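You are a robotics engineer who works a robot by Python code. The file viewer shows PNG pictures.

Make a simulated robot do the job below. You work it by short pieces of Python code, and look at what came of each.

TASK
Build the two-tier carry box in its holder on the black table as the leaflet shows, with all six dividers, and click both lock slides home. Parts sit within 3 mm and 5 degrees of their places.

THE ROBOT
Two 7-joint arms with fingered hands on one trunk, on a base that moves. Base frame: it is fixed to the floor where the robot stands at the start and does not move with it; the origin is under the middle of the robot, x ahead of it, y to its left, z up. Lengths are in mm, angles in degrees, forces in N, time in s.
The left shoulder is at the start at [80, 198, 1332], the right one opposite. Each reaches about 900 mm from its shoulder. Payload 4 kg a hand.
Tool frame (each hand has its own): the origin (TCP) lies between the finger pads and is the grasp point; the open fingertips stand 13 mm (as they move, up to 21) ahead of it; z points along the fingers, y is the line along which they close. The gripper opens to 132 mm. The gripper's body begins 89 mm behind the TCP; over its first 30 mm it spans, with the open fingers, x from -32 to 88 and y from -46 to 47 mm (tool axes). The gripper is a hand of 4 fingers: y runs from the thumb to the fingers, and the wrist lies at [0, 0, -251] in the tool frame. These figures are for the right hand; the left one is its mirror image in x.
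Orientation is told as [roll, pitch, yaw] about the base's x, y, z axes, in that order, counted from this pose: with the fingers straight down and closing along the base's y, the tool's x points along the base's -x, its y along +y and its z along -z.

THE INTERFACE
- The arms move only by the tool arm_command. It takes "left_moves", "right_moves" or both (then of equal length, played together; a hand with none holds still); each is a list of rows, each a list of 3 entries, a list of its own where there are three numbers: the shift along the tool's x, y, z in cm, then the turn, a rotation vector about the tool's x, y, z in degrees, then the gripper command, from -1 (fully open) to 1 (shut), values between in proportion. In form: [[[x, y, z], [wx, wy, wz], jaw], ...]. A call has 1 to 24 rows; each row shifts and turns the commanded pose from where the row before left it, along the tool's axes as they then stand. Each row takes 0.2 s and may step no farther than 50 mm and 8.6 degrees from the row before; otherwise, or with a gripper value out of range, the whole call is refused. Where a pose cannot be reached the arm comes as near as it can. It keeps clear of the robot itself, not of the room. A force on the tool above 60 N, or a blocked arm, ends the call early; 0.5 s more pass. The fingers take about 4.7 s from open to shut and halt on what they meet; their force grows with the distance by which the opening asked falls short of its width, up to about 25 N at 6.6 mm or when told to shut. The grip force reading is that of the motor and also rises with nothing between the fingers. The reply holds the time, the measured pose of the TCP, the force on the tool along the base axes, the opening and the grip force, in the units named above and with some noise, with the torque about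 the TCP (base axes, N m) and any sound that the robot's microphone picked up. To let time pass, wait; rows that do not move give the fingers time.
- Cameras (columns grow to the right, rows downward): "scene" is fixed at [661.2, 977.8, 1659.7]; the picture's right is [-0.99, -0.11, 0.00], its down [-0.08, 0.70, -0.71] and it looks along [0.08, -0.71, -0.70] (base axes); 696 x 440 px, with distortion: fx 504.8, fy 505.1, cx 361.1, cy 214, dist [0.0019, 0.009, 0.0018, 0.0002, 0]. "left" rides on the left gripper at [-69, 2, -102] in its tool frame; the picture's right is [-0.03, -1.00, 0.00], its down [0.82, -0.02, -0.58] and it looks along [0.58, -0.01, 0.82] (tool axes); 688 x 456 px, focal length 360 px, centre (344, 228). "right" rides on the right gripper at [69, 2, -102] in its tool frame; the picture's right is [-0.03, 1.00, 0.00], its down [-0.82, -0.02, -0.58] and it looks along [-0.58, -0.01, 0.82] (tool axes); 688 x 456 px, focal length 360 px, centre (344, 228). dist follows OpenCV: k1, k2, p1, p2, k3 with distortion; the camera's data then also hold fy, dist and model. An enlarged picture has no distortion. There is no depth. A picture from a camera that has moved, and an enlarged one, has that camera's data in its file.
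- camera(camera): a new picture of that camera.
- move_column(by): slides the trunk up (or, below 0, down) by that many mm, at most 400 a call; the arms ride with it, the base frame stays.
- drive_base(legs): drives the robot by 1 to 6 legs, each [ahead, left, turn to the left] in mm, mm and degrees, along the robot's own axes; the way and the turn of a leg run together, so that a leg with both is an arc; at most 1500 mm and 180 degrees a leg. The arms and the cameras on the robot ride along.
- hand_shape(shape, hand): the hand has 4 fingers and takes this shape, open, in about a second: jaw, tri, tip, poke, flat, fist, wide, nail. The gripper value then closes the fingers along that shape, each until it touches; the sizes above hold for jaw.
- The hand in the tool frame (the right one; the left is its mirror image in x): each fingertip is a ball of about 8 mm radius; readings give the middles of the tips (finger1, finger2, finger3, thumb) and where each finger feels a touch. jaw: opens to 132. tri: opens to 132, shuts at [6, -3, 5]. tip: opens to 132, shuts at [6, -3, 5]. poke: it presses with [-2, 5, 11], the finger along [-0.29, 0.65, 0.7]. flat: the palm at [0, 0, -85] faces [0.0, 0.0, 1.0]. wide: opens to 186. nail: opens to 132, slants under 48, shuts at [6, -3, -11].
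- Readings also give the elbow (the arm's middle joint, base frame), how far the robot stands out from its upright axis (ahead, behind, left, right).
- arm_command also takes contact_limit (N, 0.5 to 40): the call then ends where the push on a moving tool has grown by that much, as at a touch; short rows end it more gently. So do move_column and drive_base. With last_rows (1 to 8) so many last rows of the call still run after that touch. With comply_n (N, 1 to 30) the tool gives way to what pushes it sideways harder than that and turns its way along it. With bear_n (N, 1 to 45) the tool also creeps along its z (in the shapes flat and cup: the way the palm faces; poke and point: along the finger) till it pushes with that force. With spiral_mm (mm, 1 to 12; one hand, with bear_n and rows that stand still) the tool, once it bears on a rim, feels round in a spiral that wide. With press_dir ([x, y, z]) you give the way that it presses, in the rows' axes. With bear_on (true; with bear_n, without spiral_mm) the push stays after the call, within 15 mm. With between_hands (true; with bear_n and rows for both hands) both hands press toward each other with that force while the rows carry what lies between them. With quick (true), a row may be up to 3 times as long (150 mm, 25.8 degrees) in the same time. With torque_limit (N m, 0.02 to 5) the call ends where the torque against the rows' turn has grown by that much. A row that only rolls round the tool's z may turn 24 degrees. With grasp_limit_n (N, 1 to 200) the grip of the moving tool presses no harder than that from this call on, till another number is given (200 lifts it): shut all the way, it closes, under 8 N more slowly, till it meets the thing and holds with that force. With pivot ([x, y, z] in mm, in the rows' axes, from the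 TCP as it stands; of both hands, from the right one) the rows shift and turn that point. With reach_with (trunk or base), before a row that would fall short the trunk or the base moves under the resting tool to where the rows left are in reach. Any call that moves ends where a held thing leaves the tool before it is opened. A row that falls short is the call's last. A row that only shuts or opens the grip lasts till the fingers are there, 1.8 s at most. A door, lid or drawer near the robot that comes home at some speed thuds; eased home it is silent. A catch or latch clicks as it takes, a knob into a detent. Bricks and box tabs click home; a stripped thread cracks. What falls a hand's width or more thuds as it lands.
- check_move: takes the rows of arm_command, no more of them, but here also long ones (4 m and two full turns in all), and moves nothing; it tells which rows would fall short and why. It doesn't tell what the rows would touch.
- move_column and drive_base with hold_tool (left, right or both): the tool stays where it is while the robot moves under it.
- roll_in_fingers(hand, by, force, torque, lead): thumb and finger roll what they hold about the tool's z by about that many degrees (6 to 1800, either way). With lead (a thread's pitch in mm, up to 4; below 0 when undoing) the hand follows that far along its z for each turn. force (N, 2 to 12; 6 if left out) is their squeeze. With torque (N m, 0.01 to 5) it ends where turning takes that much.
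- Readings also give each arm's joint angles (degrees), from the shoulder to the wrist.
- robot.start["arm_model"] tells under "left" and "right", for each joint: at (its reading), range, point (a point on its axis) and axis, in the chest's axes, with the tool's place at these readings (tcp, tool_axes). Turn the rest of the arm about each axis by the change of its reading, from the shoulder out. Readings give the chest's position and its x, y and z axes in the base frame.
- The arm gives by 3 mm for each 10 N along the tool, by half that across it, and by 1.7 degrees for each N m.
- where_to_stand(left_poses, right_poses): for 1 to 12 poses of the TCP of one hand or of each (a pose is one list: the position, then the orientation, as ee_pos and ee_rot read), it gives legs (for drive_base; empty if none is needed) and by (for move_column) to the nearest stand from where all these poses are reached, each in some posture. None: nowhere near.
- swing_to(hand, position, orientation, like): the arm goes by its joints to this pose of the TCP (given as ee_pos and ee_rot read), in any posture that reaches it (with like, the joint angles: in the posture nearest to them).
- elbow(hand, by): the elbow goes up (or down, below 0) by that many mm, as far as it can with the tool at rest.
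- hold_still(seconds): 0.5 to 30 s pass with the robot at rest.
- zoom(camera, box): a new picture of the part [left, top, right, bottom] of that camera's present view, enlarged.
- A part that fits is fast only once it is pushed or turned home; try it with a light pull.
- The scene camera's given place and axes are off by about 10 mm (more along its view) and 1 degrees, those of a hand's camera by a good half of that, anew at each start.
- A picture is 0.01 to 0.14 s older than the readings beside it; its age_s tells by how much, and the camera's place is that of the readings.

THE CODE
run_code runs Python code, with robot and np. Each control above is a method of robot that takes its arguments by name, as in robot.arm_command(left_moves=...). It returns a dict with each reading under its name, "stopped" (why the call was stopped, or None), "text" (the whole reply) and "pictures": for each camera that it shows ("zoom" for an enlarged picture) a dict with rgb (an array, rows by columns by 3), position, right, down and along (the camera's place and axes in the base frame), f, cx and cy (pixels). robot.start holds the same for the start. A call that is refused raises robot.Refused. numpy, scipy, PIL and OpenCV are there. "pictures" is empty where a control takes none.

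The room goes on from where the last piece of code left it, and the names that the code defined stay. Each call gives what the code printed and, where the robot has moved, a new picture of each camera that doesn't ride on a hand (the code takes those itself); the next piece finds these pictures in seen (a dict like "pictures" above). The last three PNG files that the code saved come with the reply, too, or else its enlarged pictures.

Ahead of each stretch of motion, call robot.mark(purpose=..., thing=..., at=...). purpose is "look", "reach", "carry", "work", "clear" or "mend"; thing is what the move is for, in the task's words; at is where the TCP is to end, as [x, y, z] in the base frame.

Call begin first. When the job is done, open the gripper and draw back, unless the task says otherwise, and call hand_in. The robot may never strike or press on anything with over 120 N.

Request:
begin()

```text
The code runs in /workdir/runs/start0.
time: 0.0
left_ee_pos: [357.8, 149.4, 987.6]
left_ee_rot: [0.0, -0.1, -0.1]
left_force: [0.0, -0.6, -0.4]
left_wrist_torque: [0.01, -0.01, 0.01]
left_opening: 131.7
left_finger_force: 0.1
left_shape: jaw
left_fingertips: [[-18.8, 74.0, 4.9], [18.5, 74.5, 4.8], [18.1, -74.0, 6.0], [-18.7, -74.2, 4.9]]
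left_joint angles: [-9.6, -56.3, 95.1, 78.6, 108.4, 161.2, -152.0]
left_elbow: [73.7, 198.2, 1129.0]
right_ee_pos: [341.2, -183.5, 987.1]
right_ee_rot: [0.0, 0.0, 0.0]
right_force: [-0.1, 0.1, 0.3]
right_wrist_torque: [0.01, 0.02, -0.03]
right_opening: 131.8
right_finger_force: 0.0
right_shape: jaw
right_fingertips: [[18.5, 74.6, 5.2], [-17.5, 75.2, 4.6], [-18.5, -74.2, 5.0], [17.2, -73.5, 5.5]]
right_joint angles: [-3.0, -60.8, 93.7, 84.9, 106.8, 162.8, 19.8]
right_elbow: [55.0, -200.5, 1129.0]
trunk travel left (down, up): [-741.0, 99.0]
robot x, y, heading: [0.8, 2.7, -0.1]
stands out: [453.0, 275.0, 282.0, 275.0]
chest position: [0.7, 0.5, 1332.4]
chest axes: [[1.0, 0.0, -0.0007], [0.0, 1.0, 0.0], [0.0007, 0.0, 1.0]]
at 0 s; pictures: scene
```

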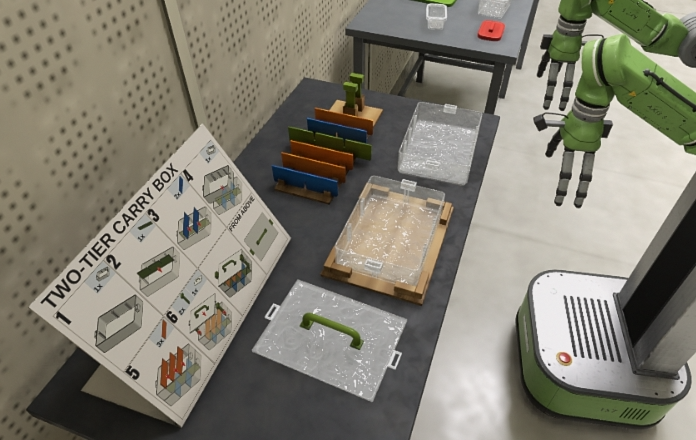

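```python
from PIL import Image
import json
print(robot.start.keys())
print({k:(v if k!='rgb' else v.shape) for k,v in robot.start['pictures']['scene'].items()})
def save(p,name):
    Image.fromarray(p['rgb']).save(name)
def zoom(cam,box,name):
    r=robot.zoom(camera=cam,box=box)
    p=r['pictures']['zoom']; save(p,name); return p
p=zoom('scene',[20,115,300,435],'z1.png'); print(p['rgb'].shape, {k:v for k,v in p.items() if k!='rgb'})
p=zoom('scene',[260,60,500,220],'z2.png')
p=zoom('scene',[240,165,470,410],'z3.png')
print(robot.start['arm_model'])
```

```text
dict_keys(['stopped', 'text', 'time', 'left_ee_pos', 'left_ee_rot', 'left_force', 'left_wrist_torque', 'left_opening', 'left_finger_force', 'left_shape', 'left_fingertips', 'left_joint angles', 'left_elbow', 'right_ee_pos', 'right_ee_rot', 'right_force', 'right_wrist_torque', 'right_opening', 'right_finger_force', 'right_shape', 'right_fingertips', 'right_joint angles', 'right_elbow', 'trunk travel left (down, up)', 'robot x, y, heading', 'stands out', 'chest position', 'chest axes', 'pictures', 'arm_model'])
{'position': array([ 661.2,  977.8, 1659.7]), 'right': array([-0.9935, -0.1134,  0.    ]), 'down': array([-0.0798,  0.6986, -0.711 ]), 'along': array([ 0.0806, -0.7064, -0.7032]), 'f': 504.8, 'cx': 361.1, 'cy': 214.0, 'fy': 505.1, 'dist': array([0.0019, 0.009 , 0.0018, 0.0002, 0.    ]), 'model': 'radial', 'age_s': 0.098, 'rgb': (440, 696, 3)}
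(441, 696, 3) {'position': array([ 661.2,  977.8, 1659.7]), 'right': array([-0.9935, -0.1134,  0.    ]), 'down': array([-0.0798,  0.6986, -0.711 ]), 'along': array([ 0.0806, -0.7064, -0.7032]), 'f': 696.4, 'cx': 500.3, 'cy': 136.7, 'age_s': 0.098}
{'left': {'at': [-9.6, -56.31, 95.11, 78.58, 108.37, 161.16, -152.03], 'range': [[-107.0, 107.0], [-66.0, 124.0], [-26.0, 95.0], [2.0, 147.0], [-164.0, 164.0], [-164.0, 164.0], [-172.0, 172.0]], 'point': [[79.0, 197.6, 100.2], [79.0, 197.6, 0.2], [-58.7, 220.9, -93.1], [72.9, 198.7, -201.3], [174.7, 181.4, -188.3], [356.2, 150.7, -92.7], [356.3, 150.7, -162.7]], 'axis': [[-0.0007, 0.0, 1.0], [-0.1668, -0.986, -0.0001], [-0.1668, -0.986, -0.0001], [-0.1668, -0.986, -0.0001], [-0.8751, 0.1481, -0.4606], [-0.7655, 0.4062, 0.4991], [-0.0012, 0.0004, 1.0]], 'slides': [False, False, False, False, False, False, False], 'tcp': [356.6, 150.6, -344.1], 'tool_axes': [[-1.0, -0.0001, -0.0012], [-0.0001, 1.0, -0.0004], [0.0012, -0.0004, -1.0]]}, 'right': {'at': [-3.05, -60.79, 93.67, 84.91, 106.79, 162.85, 19.84], 'range': [[-107.0, 107.0], [-66.0, 124.0], [-26.0, 95.0], [2.0, 147.0], [-164.0, 164.0], [-164.0, 164.0], [-172.0, 172.0]], 'point': [[79.0, -197.5, 100.3], [79.0, -197.5, 0.2], [-67.3, -205.3, -81.9], [54.1, -198.8, -203.2], [157.1, -193.3, -189.5], [340.3, -183.6, -92.6], [340.4, -183.6, -162.6]], 'axis': [[0.0007, 0.0, -1.0], [0.0532, -0.9986, 0.0001], [0.0532, -0.9986, 0.0001], [0.0532, -0.9986, 0.0001], [0.883, 0.0471, 0.467], [0.8149, 0.2939, -0.4995], [0.0007, 0.0001, -1.0]], 'slides': [False, False, False, False, False, False, False], 'tcp': [340.5, -183.5, -344.0], 'tool_axes': [[-1.0, 0.0001, -0.0007], [0.0001, 1.0, 0.0001], [0.0007, 0.0001, -1.0]]}}
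at 0 s; pictures: z1.png, z2.png, z3.png
```

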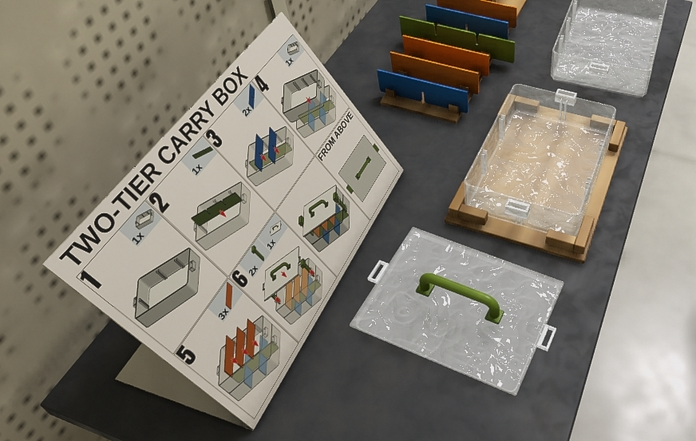

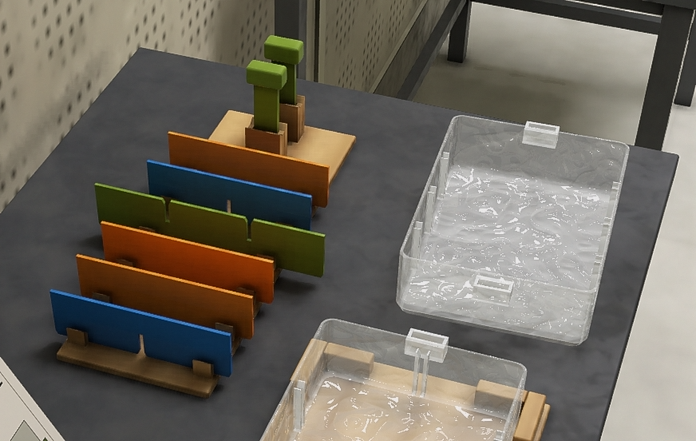

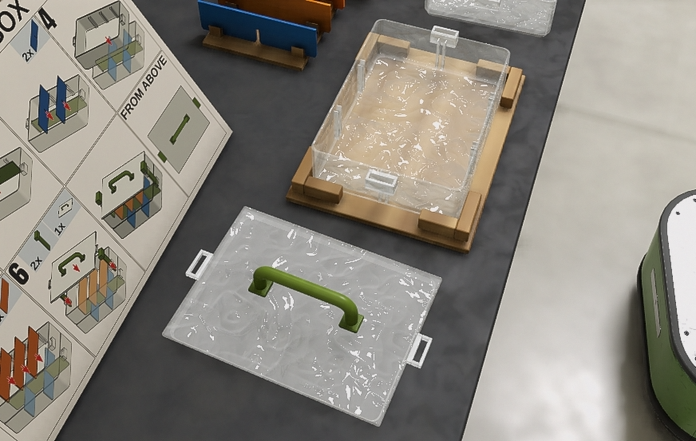

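```python
import cv2
def zoomraw(cam,box):
    return robot.zoom(camera=cam,box=box)['pictures']['zoom']
S=robot.start['pictures']['scene']
# build 6x mosaic of the scene camera (undistorted)
def mosaic(cam,x0,y0,x1,y1,sc=6,f0=504.8,c0=(361.1,214.0),W=696,H=440):
    out=np.zeros((int((y1-y0)*sc),int((x1-x0)*sc),3),np.uint8)
    w=W/6.;h=H/6.
    xs=np.arange(x0,x1,w-8); ys=np.arange(y0,y1,h-8)
    for yy in ys:
        for xx in xs:
            xa=min(max(xx-3,0),W-w); ya=min(max(yy-3,0),H-h)
            p=zoomraw(cam,[float(xa),float(ya),float(xa+w),float(ya+h)])
            k=f0*sc/p['f']
            M=np.array([[k,0,(c0[0]-x0)*sc-k*p['cx']],[0,k,(c0[1]-y0)*sc-k*p['cy']]])
            im=cv2.warpAffine(p['rgb'],M,out.shape[1::-1],flags=cv2.INTER_CUBIC)
            m=cv2.warpAffine(np.full(p['rgb'].shape[:2],255,np.uint8),M,out.shape[1::-1])
            m=cv2.erode(m,np.ones((5,5),np.uint8),borderValue=255)>250
            out[m]=im[m]
    d=dict(p); d['rgb']=out; d['f']=f0*sc; d['cx']=(c0[0]-x0)*sc; d['cy']=(c0[1]-y0)*sc
    return d
import time
t=time.time()
M0=mosaic('scene',0,40,540,440)
print(time.time()-t, M0['rgb'].shape)
save(M0,'M0.png')
src=np.float32([[29,305],[203,124],[291,238],[182,427]])
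src=(src-[0,40])*6
Hh=cv2.getPerspectiveTransform(np.float32(src),np.float32([[0,0],[1800,0],[1800,1200],[0,1200]]))
Image.fromarray(cv2.warpPerspective(M0['rgb'],Hh,(1800,1200),flags=cv2.INTER_CUBIC)).save('leaf.png')
```

```text
34.59208393096924 (2400, 3240, 3)
at 0 s; pictures: leaf.png
```

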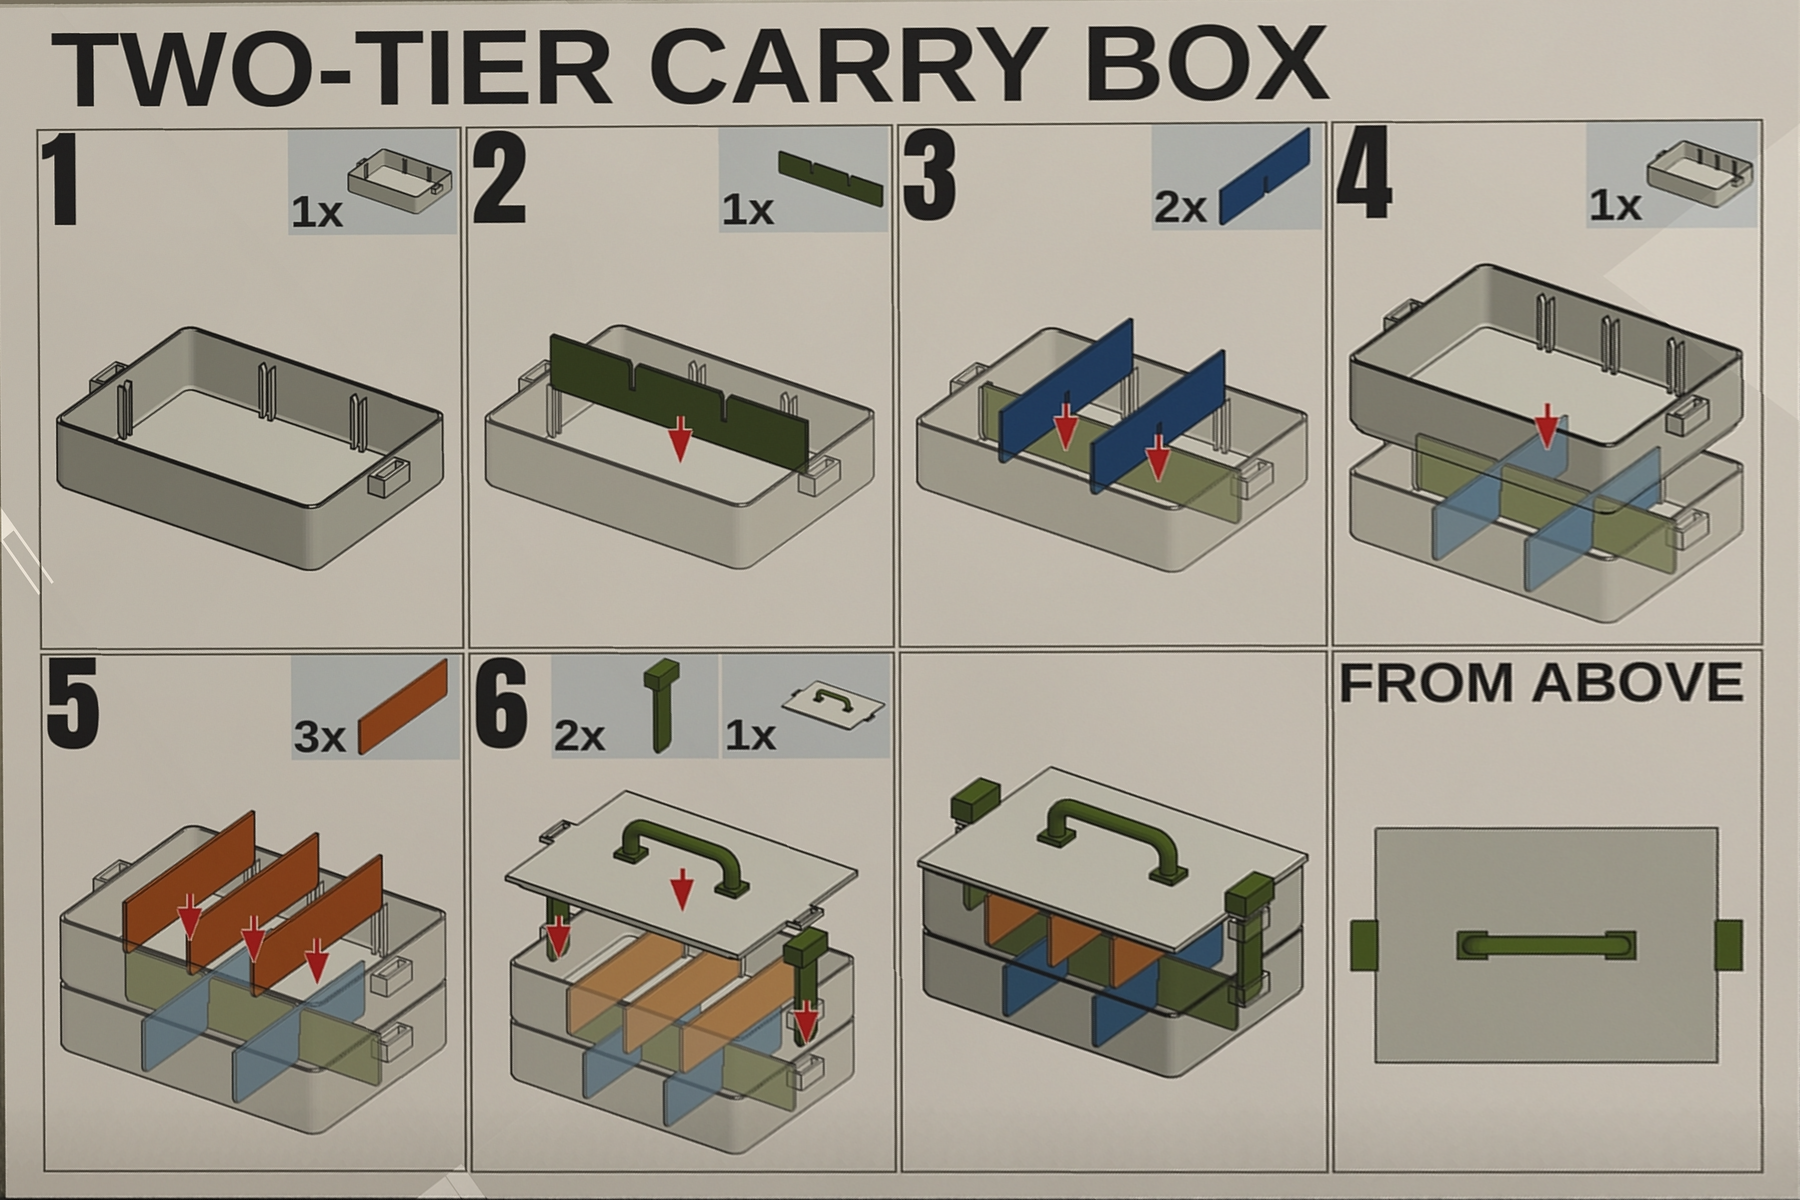

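```python
def crop(d,box,name,sc=1,grid=50):
    x0,y0,x1,y1=[int(v) for v in box]
    im=d['rgb'][y0:y1,x0:x1].copy()
    if sc!=1: im=cv2.resize(im,None,fx=sc,fy=sc,interpolation=cv2.INTER_CUBIC)
    if grid:
        for x in range((x0//grid+1)*grid,x1,grid):
            X=int((x-x0+0.5)*sc); cv2.line(im,(X,0),(X,8),(255,255,0),1); cv2.putText(im,str(x),(X-14,20),0,0.35,(255,255,0),1)
        for y in range((y0//grid+1)*grid,y1,grid):
            Y=int((y-y0+0.5)*sc); cv2.line(im,(0,Y),(8,Y),(255,255,0),1); cv2.putText(im,str(y),(10,Y+4),0,0.35,(255,255,0),1)
    Image.fromarray(im).save(name)
crop(M0,[1500,100,3100,1100],'a.png',grid=100)
crop(M0,[1400,700,2900,2300],'b.png',grid=100)
L0=robot.camera(camera='left')['pictures']['left']; R0=robot.camera(camera='right')['pictures']['right']
Image.fromarray(np.hstack([L0['rgb'],R0['rgb']])).save('c.png')
for P in (L0,R0): print({k:v for k,v in P.items() if k!='rgb'})
```

```text
{'position': array([ 426.6,  152.2, 1089.6]), 'right': array([ 2.360e-02, -9.997e-01,  9.000e-04]), 'down': array([-0.8158, -0.0187,  0.578 ]), 'along': array([-0.5778, -0.0144, -0.8161]), 'f': 360.0, 'cx': 344.0, 'cy': 228.0, 'age_s': 0.044}
{'position': array([ 272.5, -181.3, 1087.9]), 'right': array([ 0.0244,  0.9997, -0.    ]), 'down': array([ 0.817 , -0.0199,  0.5764]), 'along': array([ 0.5762, -0.0141, -0.8171]), 'f': 360.0, 'cx': 344.0, 'cy': 228.0, 'age_s': 0.016}
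at 0 s; pictures: a.png, b.png, c.png
```

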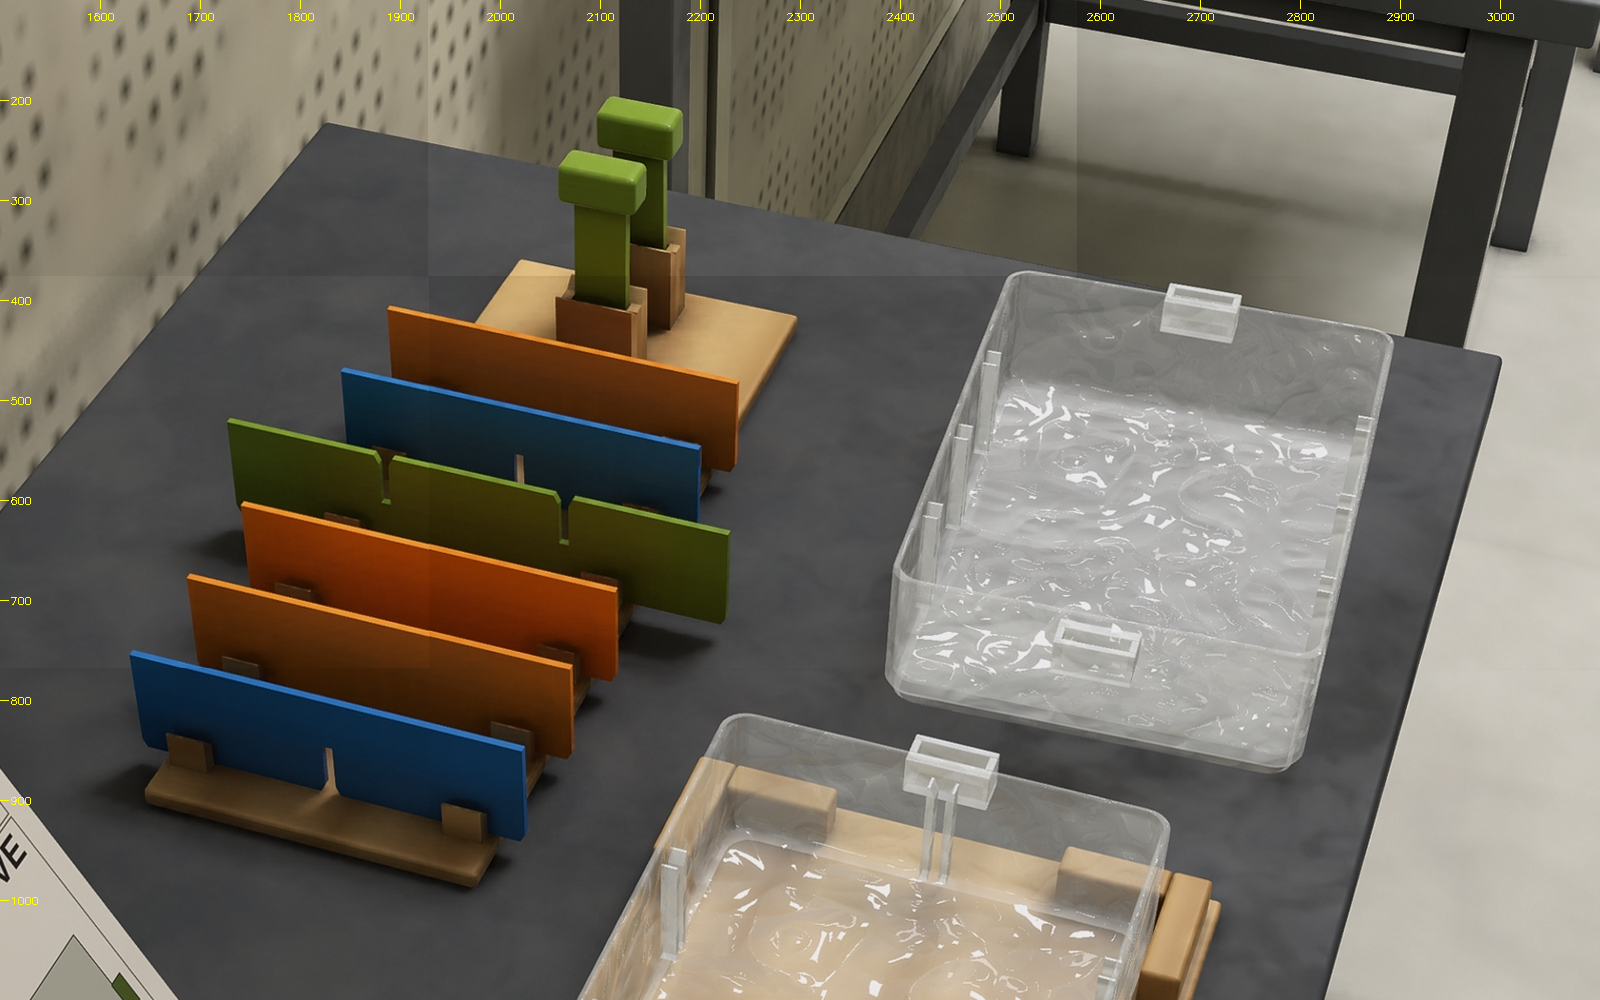

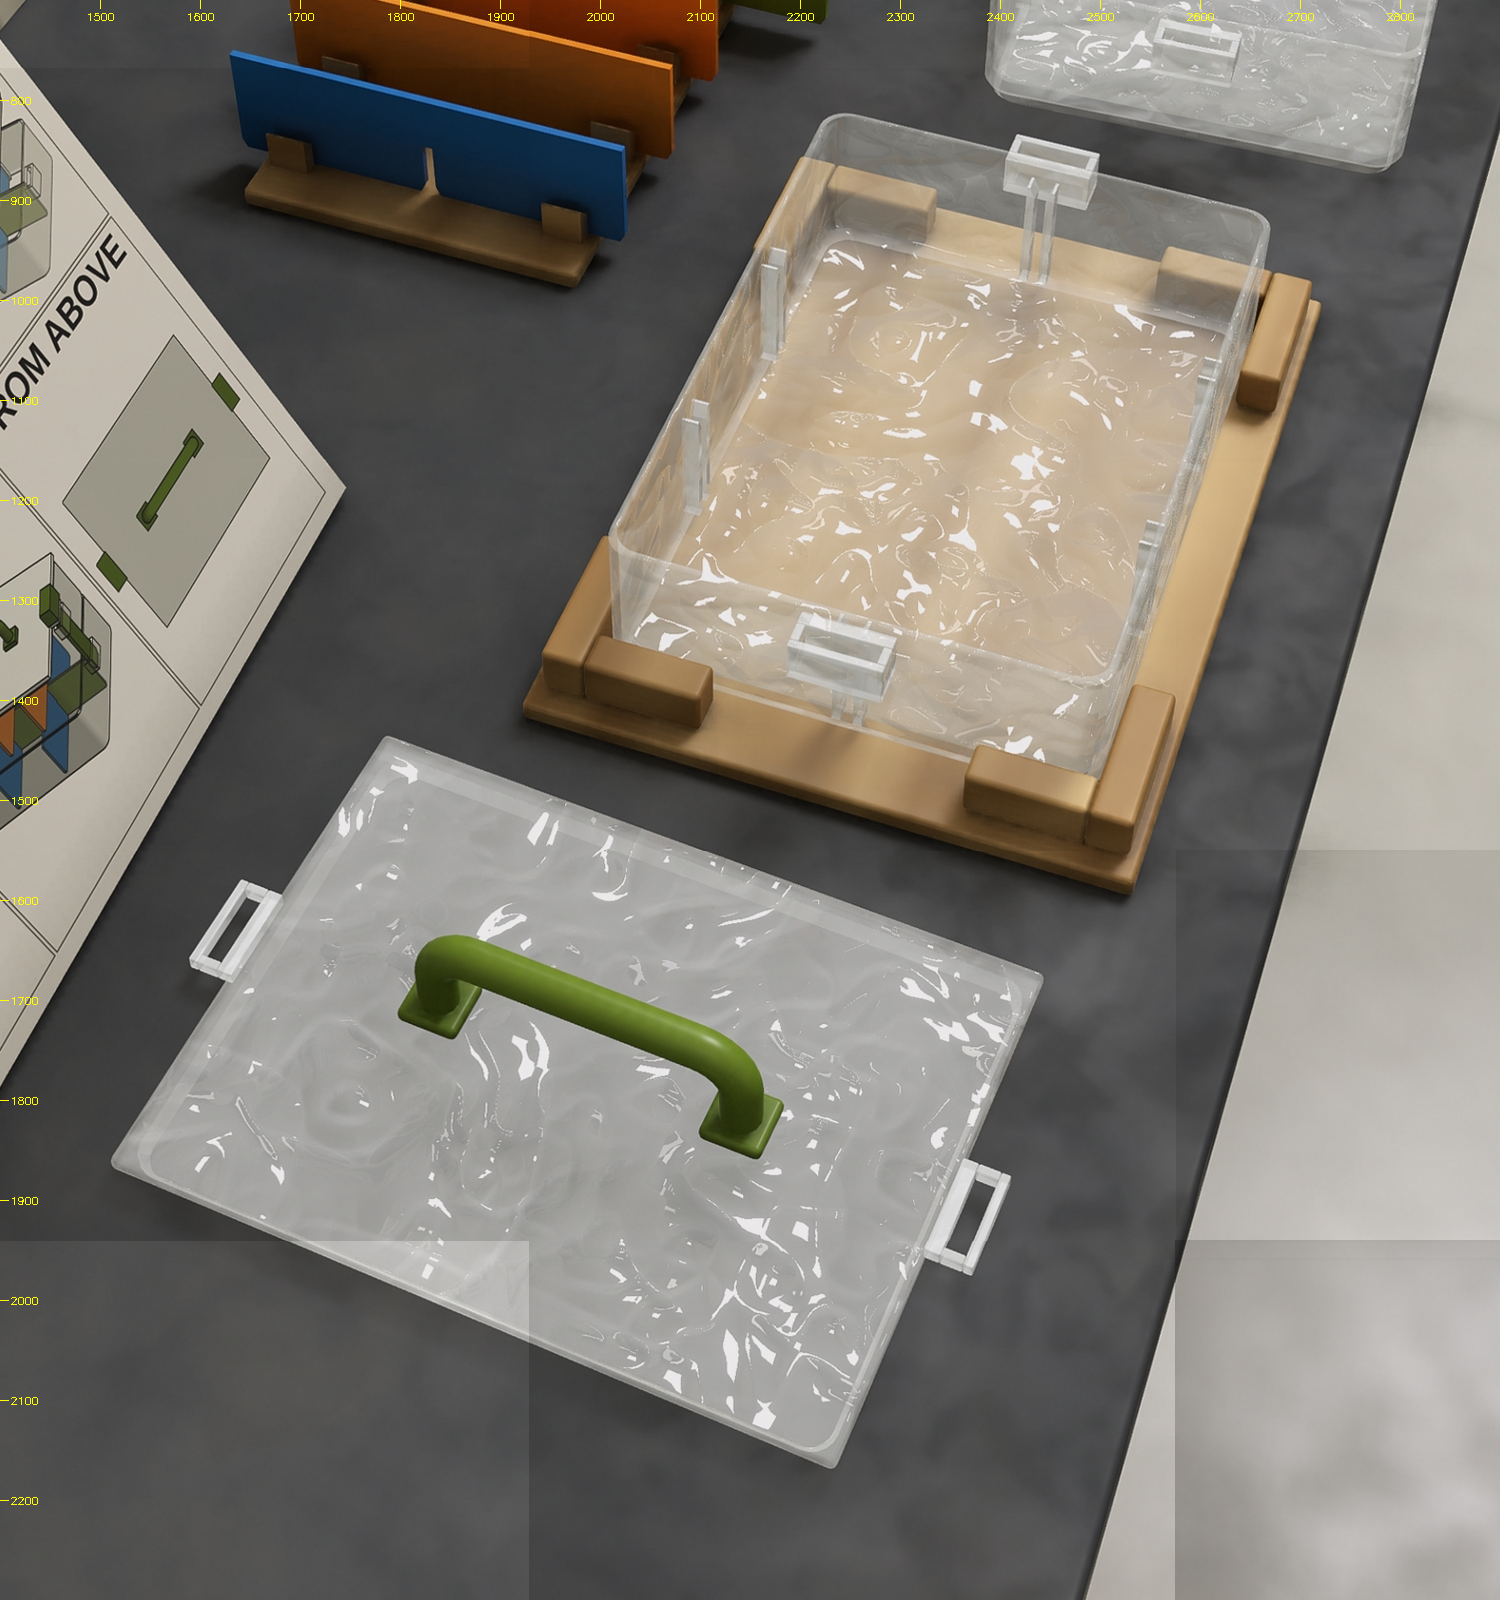

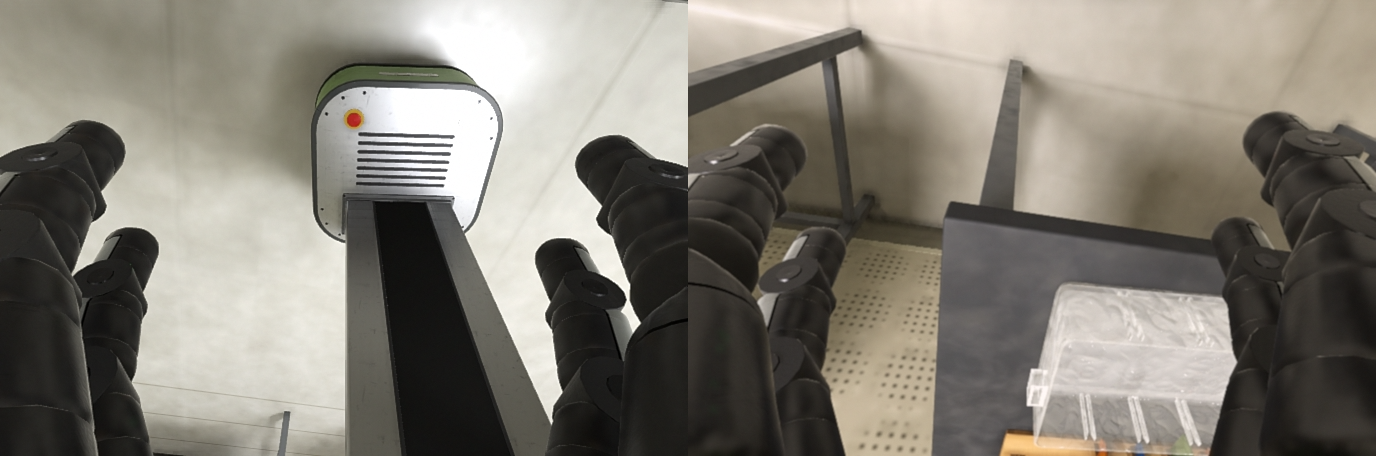

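```python
from scipy.spatial.transform import Rotation as Rot
from scipy.optimize import least_squares
np.set_printoptions(precision=2,suppress=True,linewidth=150)
def ray(P,uv):
    d=np.array(P['along'])+np.array(P['right'])*(uv[0]-P['cx'])/P['f']+np.array(P['down'])*(uv[1]-P['cy'])/P['f']
    return np.array(P['position'],float),d/np.linalg.norm(d)
def onz(P,uv,z):
    o,d=ray(P,uv); return o+d*(z-o[2])/d[2]
def proj(P,X):
    v=np.asarray(X,float)-P['position']; a=v@P['along']
    return np.stack([P['cx']+P['f']*(v@P['right'])/a,P['cy']+P['f']*(v@P['down'])/a],-1)
def tri(*obs):
    A=np.zeros((3,3));b=np.zeros(3);rs=[ray(P,uv) for P,uv in obs]
    for o,d in rs:
        M=np.eye(3)-np.outer(d,d);A+=M;b+=M@o
    X=np.linalg.solve(A,b)
    return X,[round(float(np.linalg.norm(np.cross(X-o,d))),2) for o,d in rs]
print(tri((M0,(3000,357)),(R0,(257,217))))
def hmosaic(cam,x0=0,y0=0,x1=688,y1=456,sc=3):
    W,H=688,456;f0=360.;c0=(344,228)
    out=np.zeros((int((y1-y0)*sc),int((x1-x0)*sc),3),np.uint8)
    w=W/sc;h=H/sc
    nx=int(np.ceil((x1-x0)/w-1e-6)); ny=int(np.ceil((y1-y0)/h-1e-6))
    for ya in np.linspace(y0,y1-h,ny) if ny>1 else [min(y0,H-h)]:
        for xa in np.linspace(x0,x1-w,nx) if nx>1 else [min(x0,W-w)]:
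            p=zoomraw(cam,[float(xa),float(ya),float(xa+w),float(ya+h)])
            k=f0*sc/p['f']
            M=np.array([[k,0,(c0[0]-x0)*sc-k*p['cx']],[0,k,(c0[1]-y0)*sc-k*p['cy']]])
            im=cv2.warpAffine(p['rgb'],M,out.shape[1::-1],flags=cv2.INTER_CUBIC,borderMode=cv2.BORDER_REPLICATE)
            m=cv2.warpAffine(np.full(p['rgb'].shape[:2],255,np.uint8),M,out.shape[1::-1])>10
            out[m]=im[m]
    d=dict(p); d['rgb']=out; d['f']=f0*sc; d['cx']=(c0[0]-x0)*sc; d['cy']=(c0[1]-y0)*sc
    return d
R0m=hmosaic('right',sc=4)
crop(R0m,[950,750,2400,1824],'a.png',grid=100)
for i in range(3):
    p=zoomraw('right',[0,0,172,114]); print({k:v for k,v in p.items() if k!='rgb'},p['rgb'].shape)
r=robot.camera(camera='right'); print(r['text'], r.keys())
```

```text
(array([ 409.79, -248.3 ,  903.9 ]), [16.44, 16.44])
{'position': array([ 272.5, -181.3, 1087.9]), 'right': array([ 0.02,  1.  , -0.  ]), 'down': array([ 0.82, -0.02,  0.58]), 'along': array([ 0.58, -0.01, -0.82]), 'f': 1439.9, 'cx': 1376.0, 'cy': 912.0, 'age_s': 0.016} (456, 688, 3)
{'position': array([ 272.5, -181.3, 1087.9]), 'right': array([ 0.02,  1.  , -0.  ]), 'down': array([ 0.82, -0.02,  0.58]), 'along': array([ 0.58, -0.01, -0.82]), 'f': 1439.9, 'cx': 1376.0, 'cy': 912.0, 'age_s': 0.016} (456, 688, 3)
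{'position': array([ 272.5, -181.3, 1087.9]), 'right': array([ 0.02,  1.  , -0.  ]), 'down': array([ 0.82, -0.02,  0.58]), 'along': array([ 0.58, -0.01, -0.82]), 'f': 1439.9, 'cx': 1376.0, 'cy': 912.0, 'age_s': 0.016} (456, 688, 3)
taken dict_keys(['stopped', 'text', 'taken', 'pictures'])
at 0 s; pictures: a.png
```

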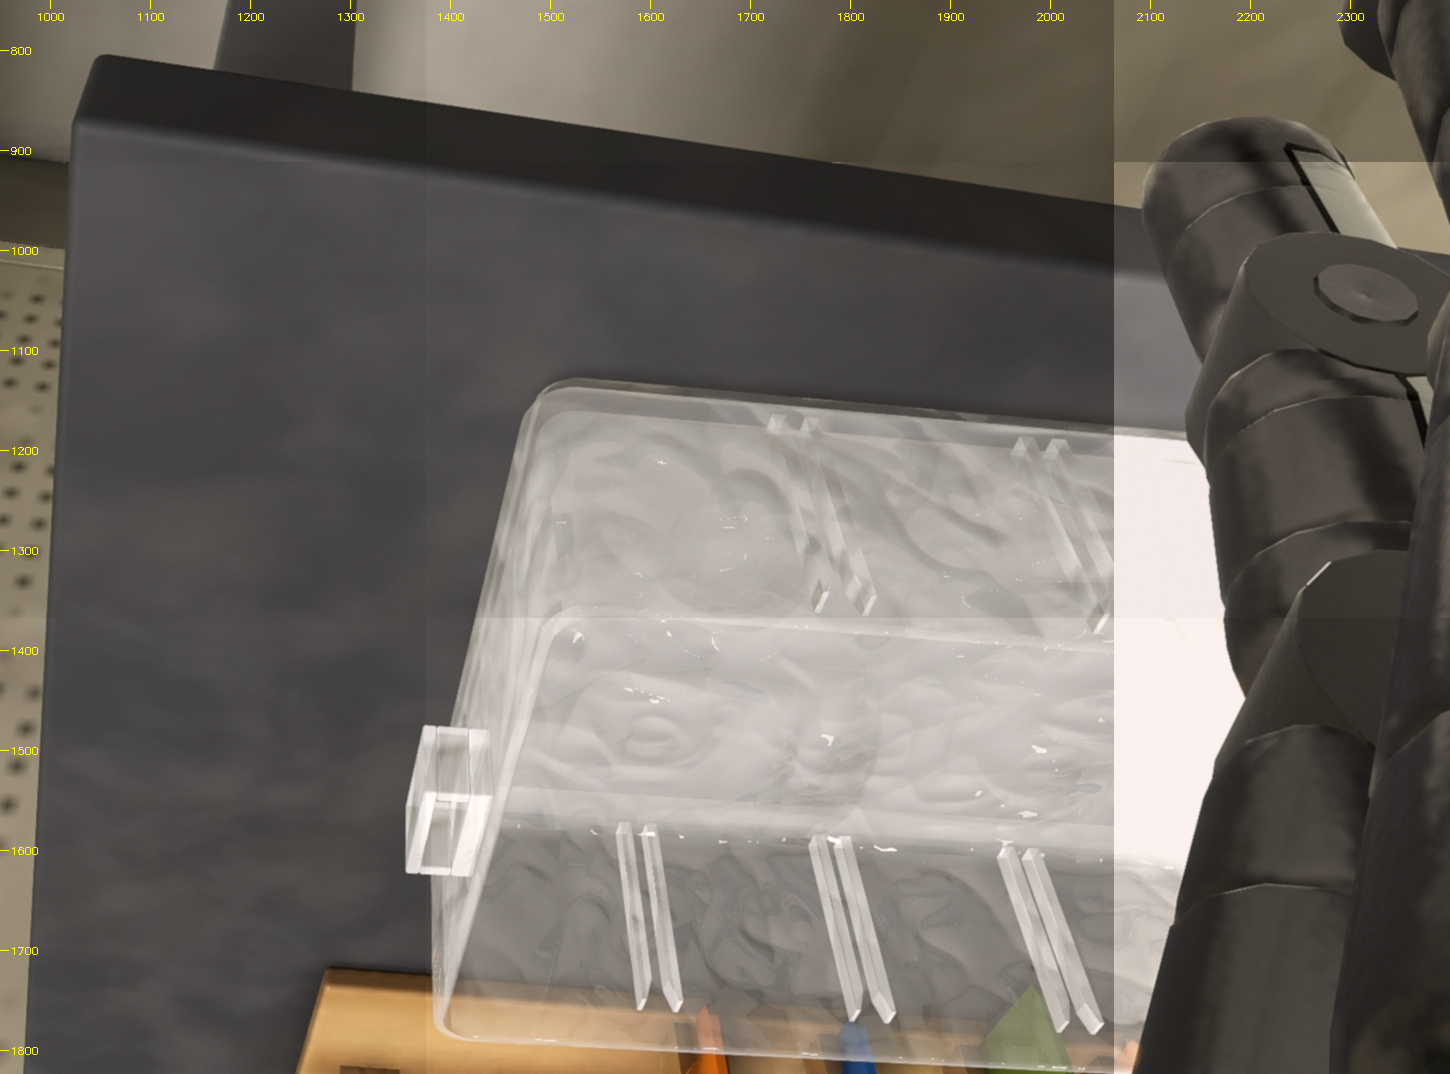

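```python
A=lambda x,y:(x+1500,y+100)
B=lambda x,y:(x+1400,y+700)
Rr=lambda x,y:(x+950,y+750)
print('table corner',tri((M0,A(1501,357)),(R0m,Rr(73,124))))
print('slide base',tri((M0,A(797,317)),(R0m,Rr(327,982))))
print('loop outer -x',tri((M0,A(1242,292)),(R0m,Rr(421,792))))
print('loop outer +x',tri((M0,A(1168,283)),(R0m,Rr(407,873))))
for z in (830,840,850):
    print(z,[onz(M0,p,z) for p in (A(1501,357),A(326,123),B(1085,1600),A(0,510))])
```

```text
table corner (array([ 414.03, -247.44,  868.78]), [2.85, 2.85])
slide base (array([ 736.38, -225.2 ,  873.66]), [4.04, 4.04])
loop outer -x (array([ 539.75, -189.41,  927.36]), [1.18, 1.18])
loop outer +x (array([ 571.84, -193.41,  926.66]), [1.56, 1.56])
830 [array([ 400.53, -303.33,  830.  ]), array([1008.95, -457.41,  830.  ]), array([613.87, 621.47, 830.  ]), array([1089.89, -100.57,  830.  ])]
840 [array([ 403.68, -287.89,  840.  ]), array([1004.76, -440.11,  840.  ]), array([614.44, 625.77, 840.  ]), array([1084.72,  -87.58,  840.  ])]
850 [array([ 406.82, -272.45,  850.  ]), array([1000.57, -422.81,  850.  ]), array([615.01, 630.06, 850.  ]), array([1079.56,  -74.58,  850.  ])]
at 0 s; pictures: none, as the robot has not moved
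```

```python
zt=864
def height(P,uvb,uvt,zb):
    X=onz(P,uvb,zb); o,d=ray(P,uvt)
    t=np.dot(X[:2]-o[:2],d[:2])/np.dot(d[:2],d[:2]); Y=o+t*d
    return X,Y
print('blue1 end',height(M0,A(525,838),A(525,748),zt+8))
print('slide',height(M0,A(629,308),A(629,212),zt+40))
divs={'blue1':(A(131,652),A(525,747)),'or1':(A(189,576),A(572,665)),'or2':(A(243,503),A(617,588)),'green':(A(229,420),A(730,531)),'blue2':(A(343,370),A(700,446)),'or3':(A(389,307),A(738,382))}
for k,(a,b) in divs.items():
    a=onz(M0,a,zt+58);b=onz(M0,b,zt+58);d=a-b
    print(k,(a+b)/2,np.linalg.norm(d),np.degrees(np.arctan2(d[1],d[0])))
print('holder',[onz(M0,p,zt+10) for p in (B(524,708),B(1133,882),B(1321,302))])
for nm,a,b,z in (('lower',B(1053,153),B(842,640),zt+68),('upper',A(1201,298),A(1097,638),zt+62),('lid',B(236,927),B(968,1214),zt+8)):
    a=onz(M0,a,z);b=onz(M0,b,z);d=b-a
    print(nm,a,b,(a+b)/2,np.linalg.norm(d),np.degrees(np.arctan2(d[1],d[0])))
c=[onz(M0,p,zt+8) for p in (B(386,736),B(1044,976),B(836,1463),B(110,1159))];print(c,[np.linalg.norm(c[i]-c[i-1]) for i in range(4)])
print('slides',[onz(M0,p,zt+125) for p in (A(603,165),A(640,110))])
print('leaflet',[onz(M0,((x)*6,(y-40)*6),zt) for x,y in ((291,238),(182,427),(82,392))])
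crop(M0,[1950,150,2350,550],'a.png',sc=3)
crop(M0,[2100,780,2750,1200],'b.png',sc=2.5)
L=np.array(Image.open('leaf.png'))
Image.fromarray(cv2.resize(L[640:1180,460:1340],None,fx=2,fy=2,interpolation=cv2.INTER_CUBIC)).save('c.png')
```

```text
blue1 end (array([811.98, 135.25, 872.  ]), array([810.51, 134.99, 917.53]))
slide (array([ 810.85, -184.18,  904.  ]), array([ 810.43, -184.23,  953.08]))
blue1 [888.87 120.62 922.  ] 162.79445356568712 -13.418892379560697
or1 [877.7   71.56 922.  ] 162.10723825858483 -13.36168113890807
or2 [866.63  22.22 922.  ] 162.40011180990234 -13.551945674236176
green [855.48 -26.89 922.  ] 222.83846656979682 -13.664370608473153
blue2 [844.25 -76.06 922.  ] 162.3164145067044 -13.496847497113803
or3 [ 833.22 -125.28  922.  ] 163.11869928788354 -14.223205036907258
holder [array([811.22, 366.73, 874.  ]), array([610.28, 413.24, 874.  ]), array([547.71, 142.8 , 874.  ])]
lower [652.01 136.46 932.  ] [706.47 374.17 932.  ] [679.24 255.31 932.  ] 243.86594874683843 77.0965084377611
upper [ 557.88 -186.71  926.  ] [600.17  56.16 926.  ] [579.02 -65.27 926.  ] 246.52273688449552 80.12118955484785
lid [885.57 460.14 872.  ] [653.92 532.25 872.  ] [769.75 496.2  872.  ] 242.61341790354376 162.71017575641739
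[array([854.47, 381.76, 872.  ]), array([636.18, 449.61, 872.  ]), array([684.32, 610.08, 872.  ]), array([902.92, 542.94, 872.  ])] [np.float64(168.30531689973154), np.float64(228.58783733128487), np.float64(167.53842364961906), np.float64(228.68085093846247)]
slides [array([ 818.44, -161.27,  989.  ]), array([ 808.31, -208.85,  989.  ])]
leaflet [array([893.08, 268.  , 864.  ]), array([978.  , 683.23, 864.  ]), array([1163.16,  646.34,  864.  ])]
at 0 s; pictures: a.png, b.png, c.png
```

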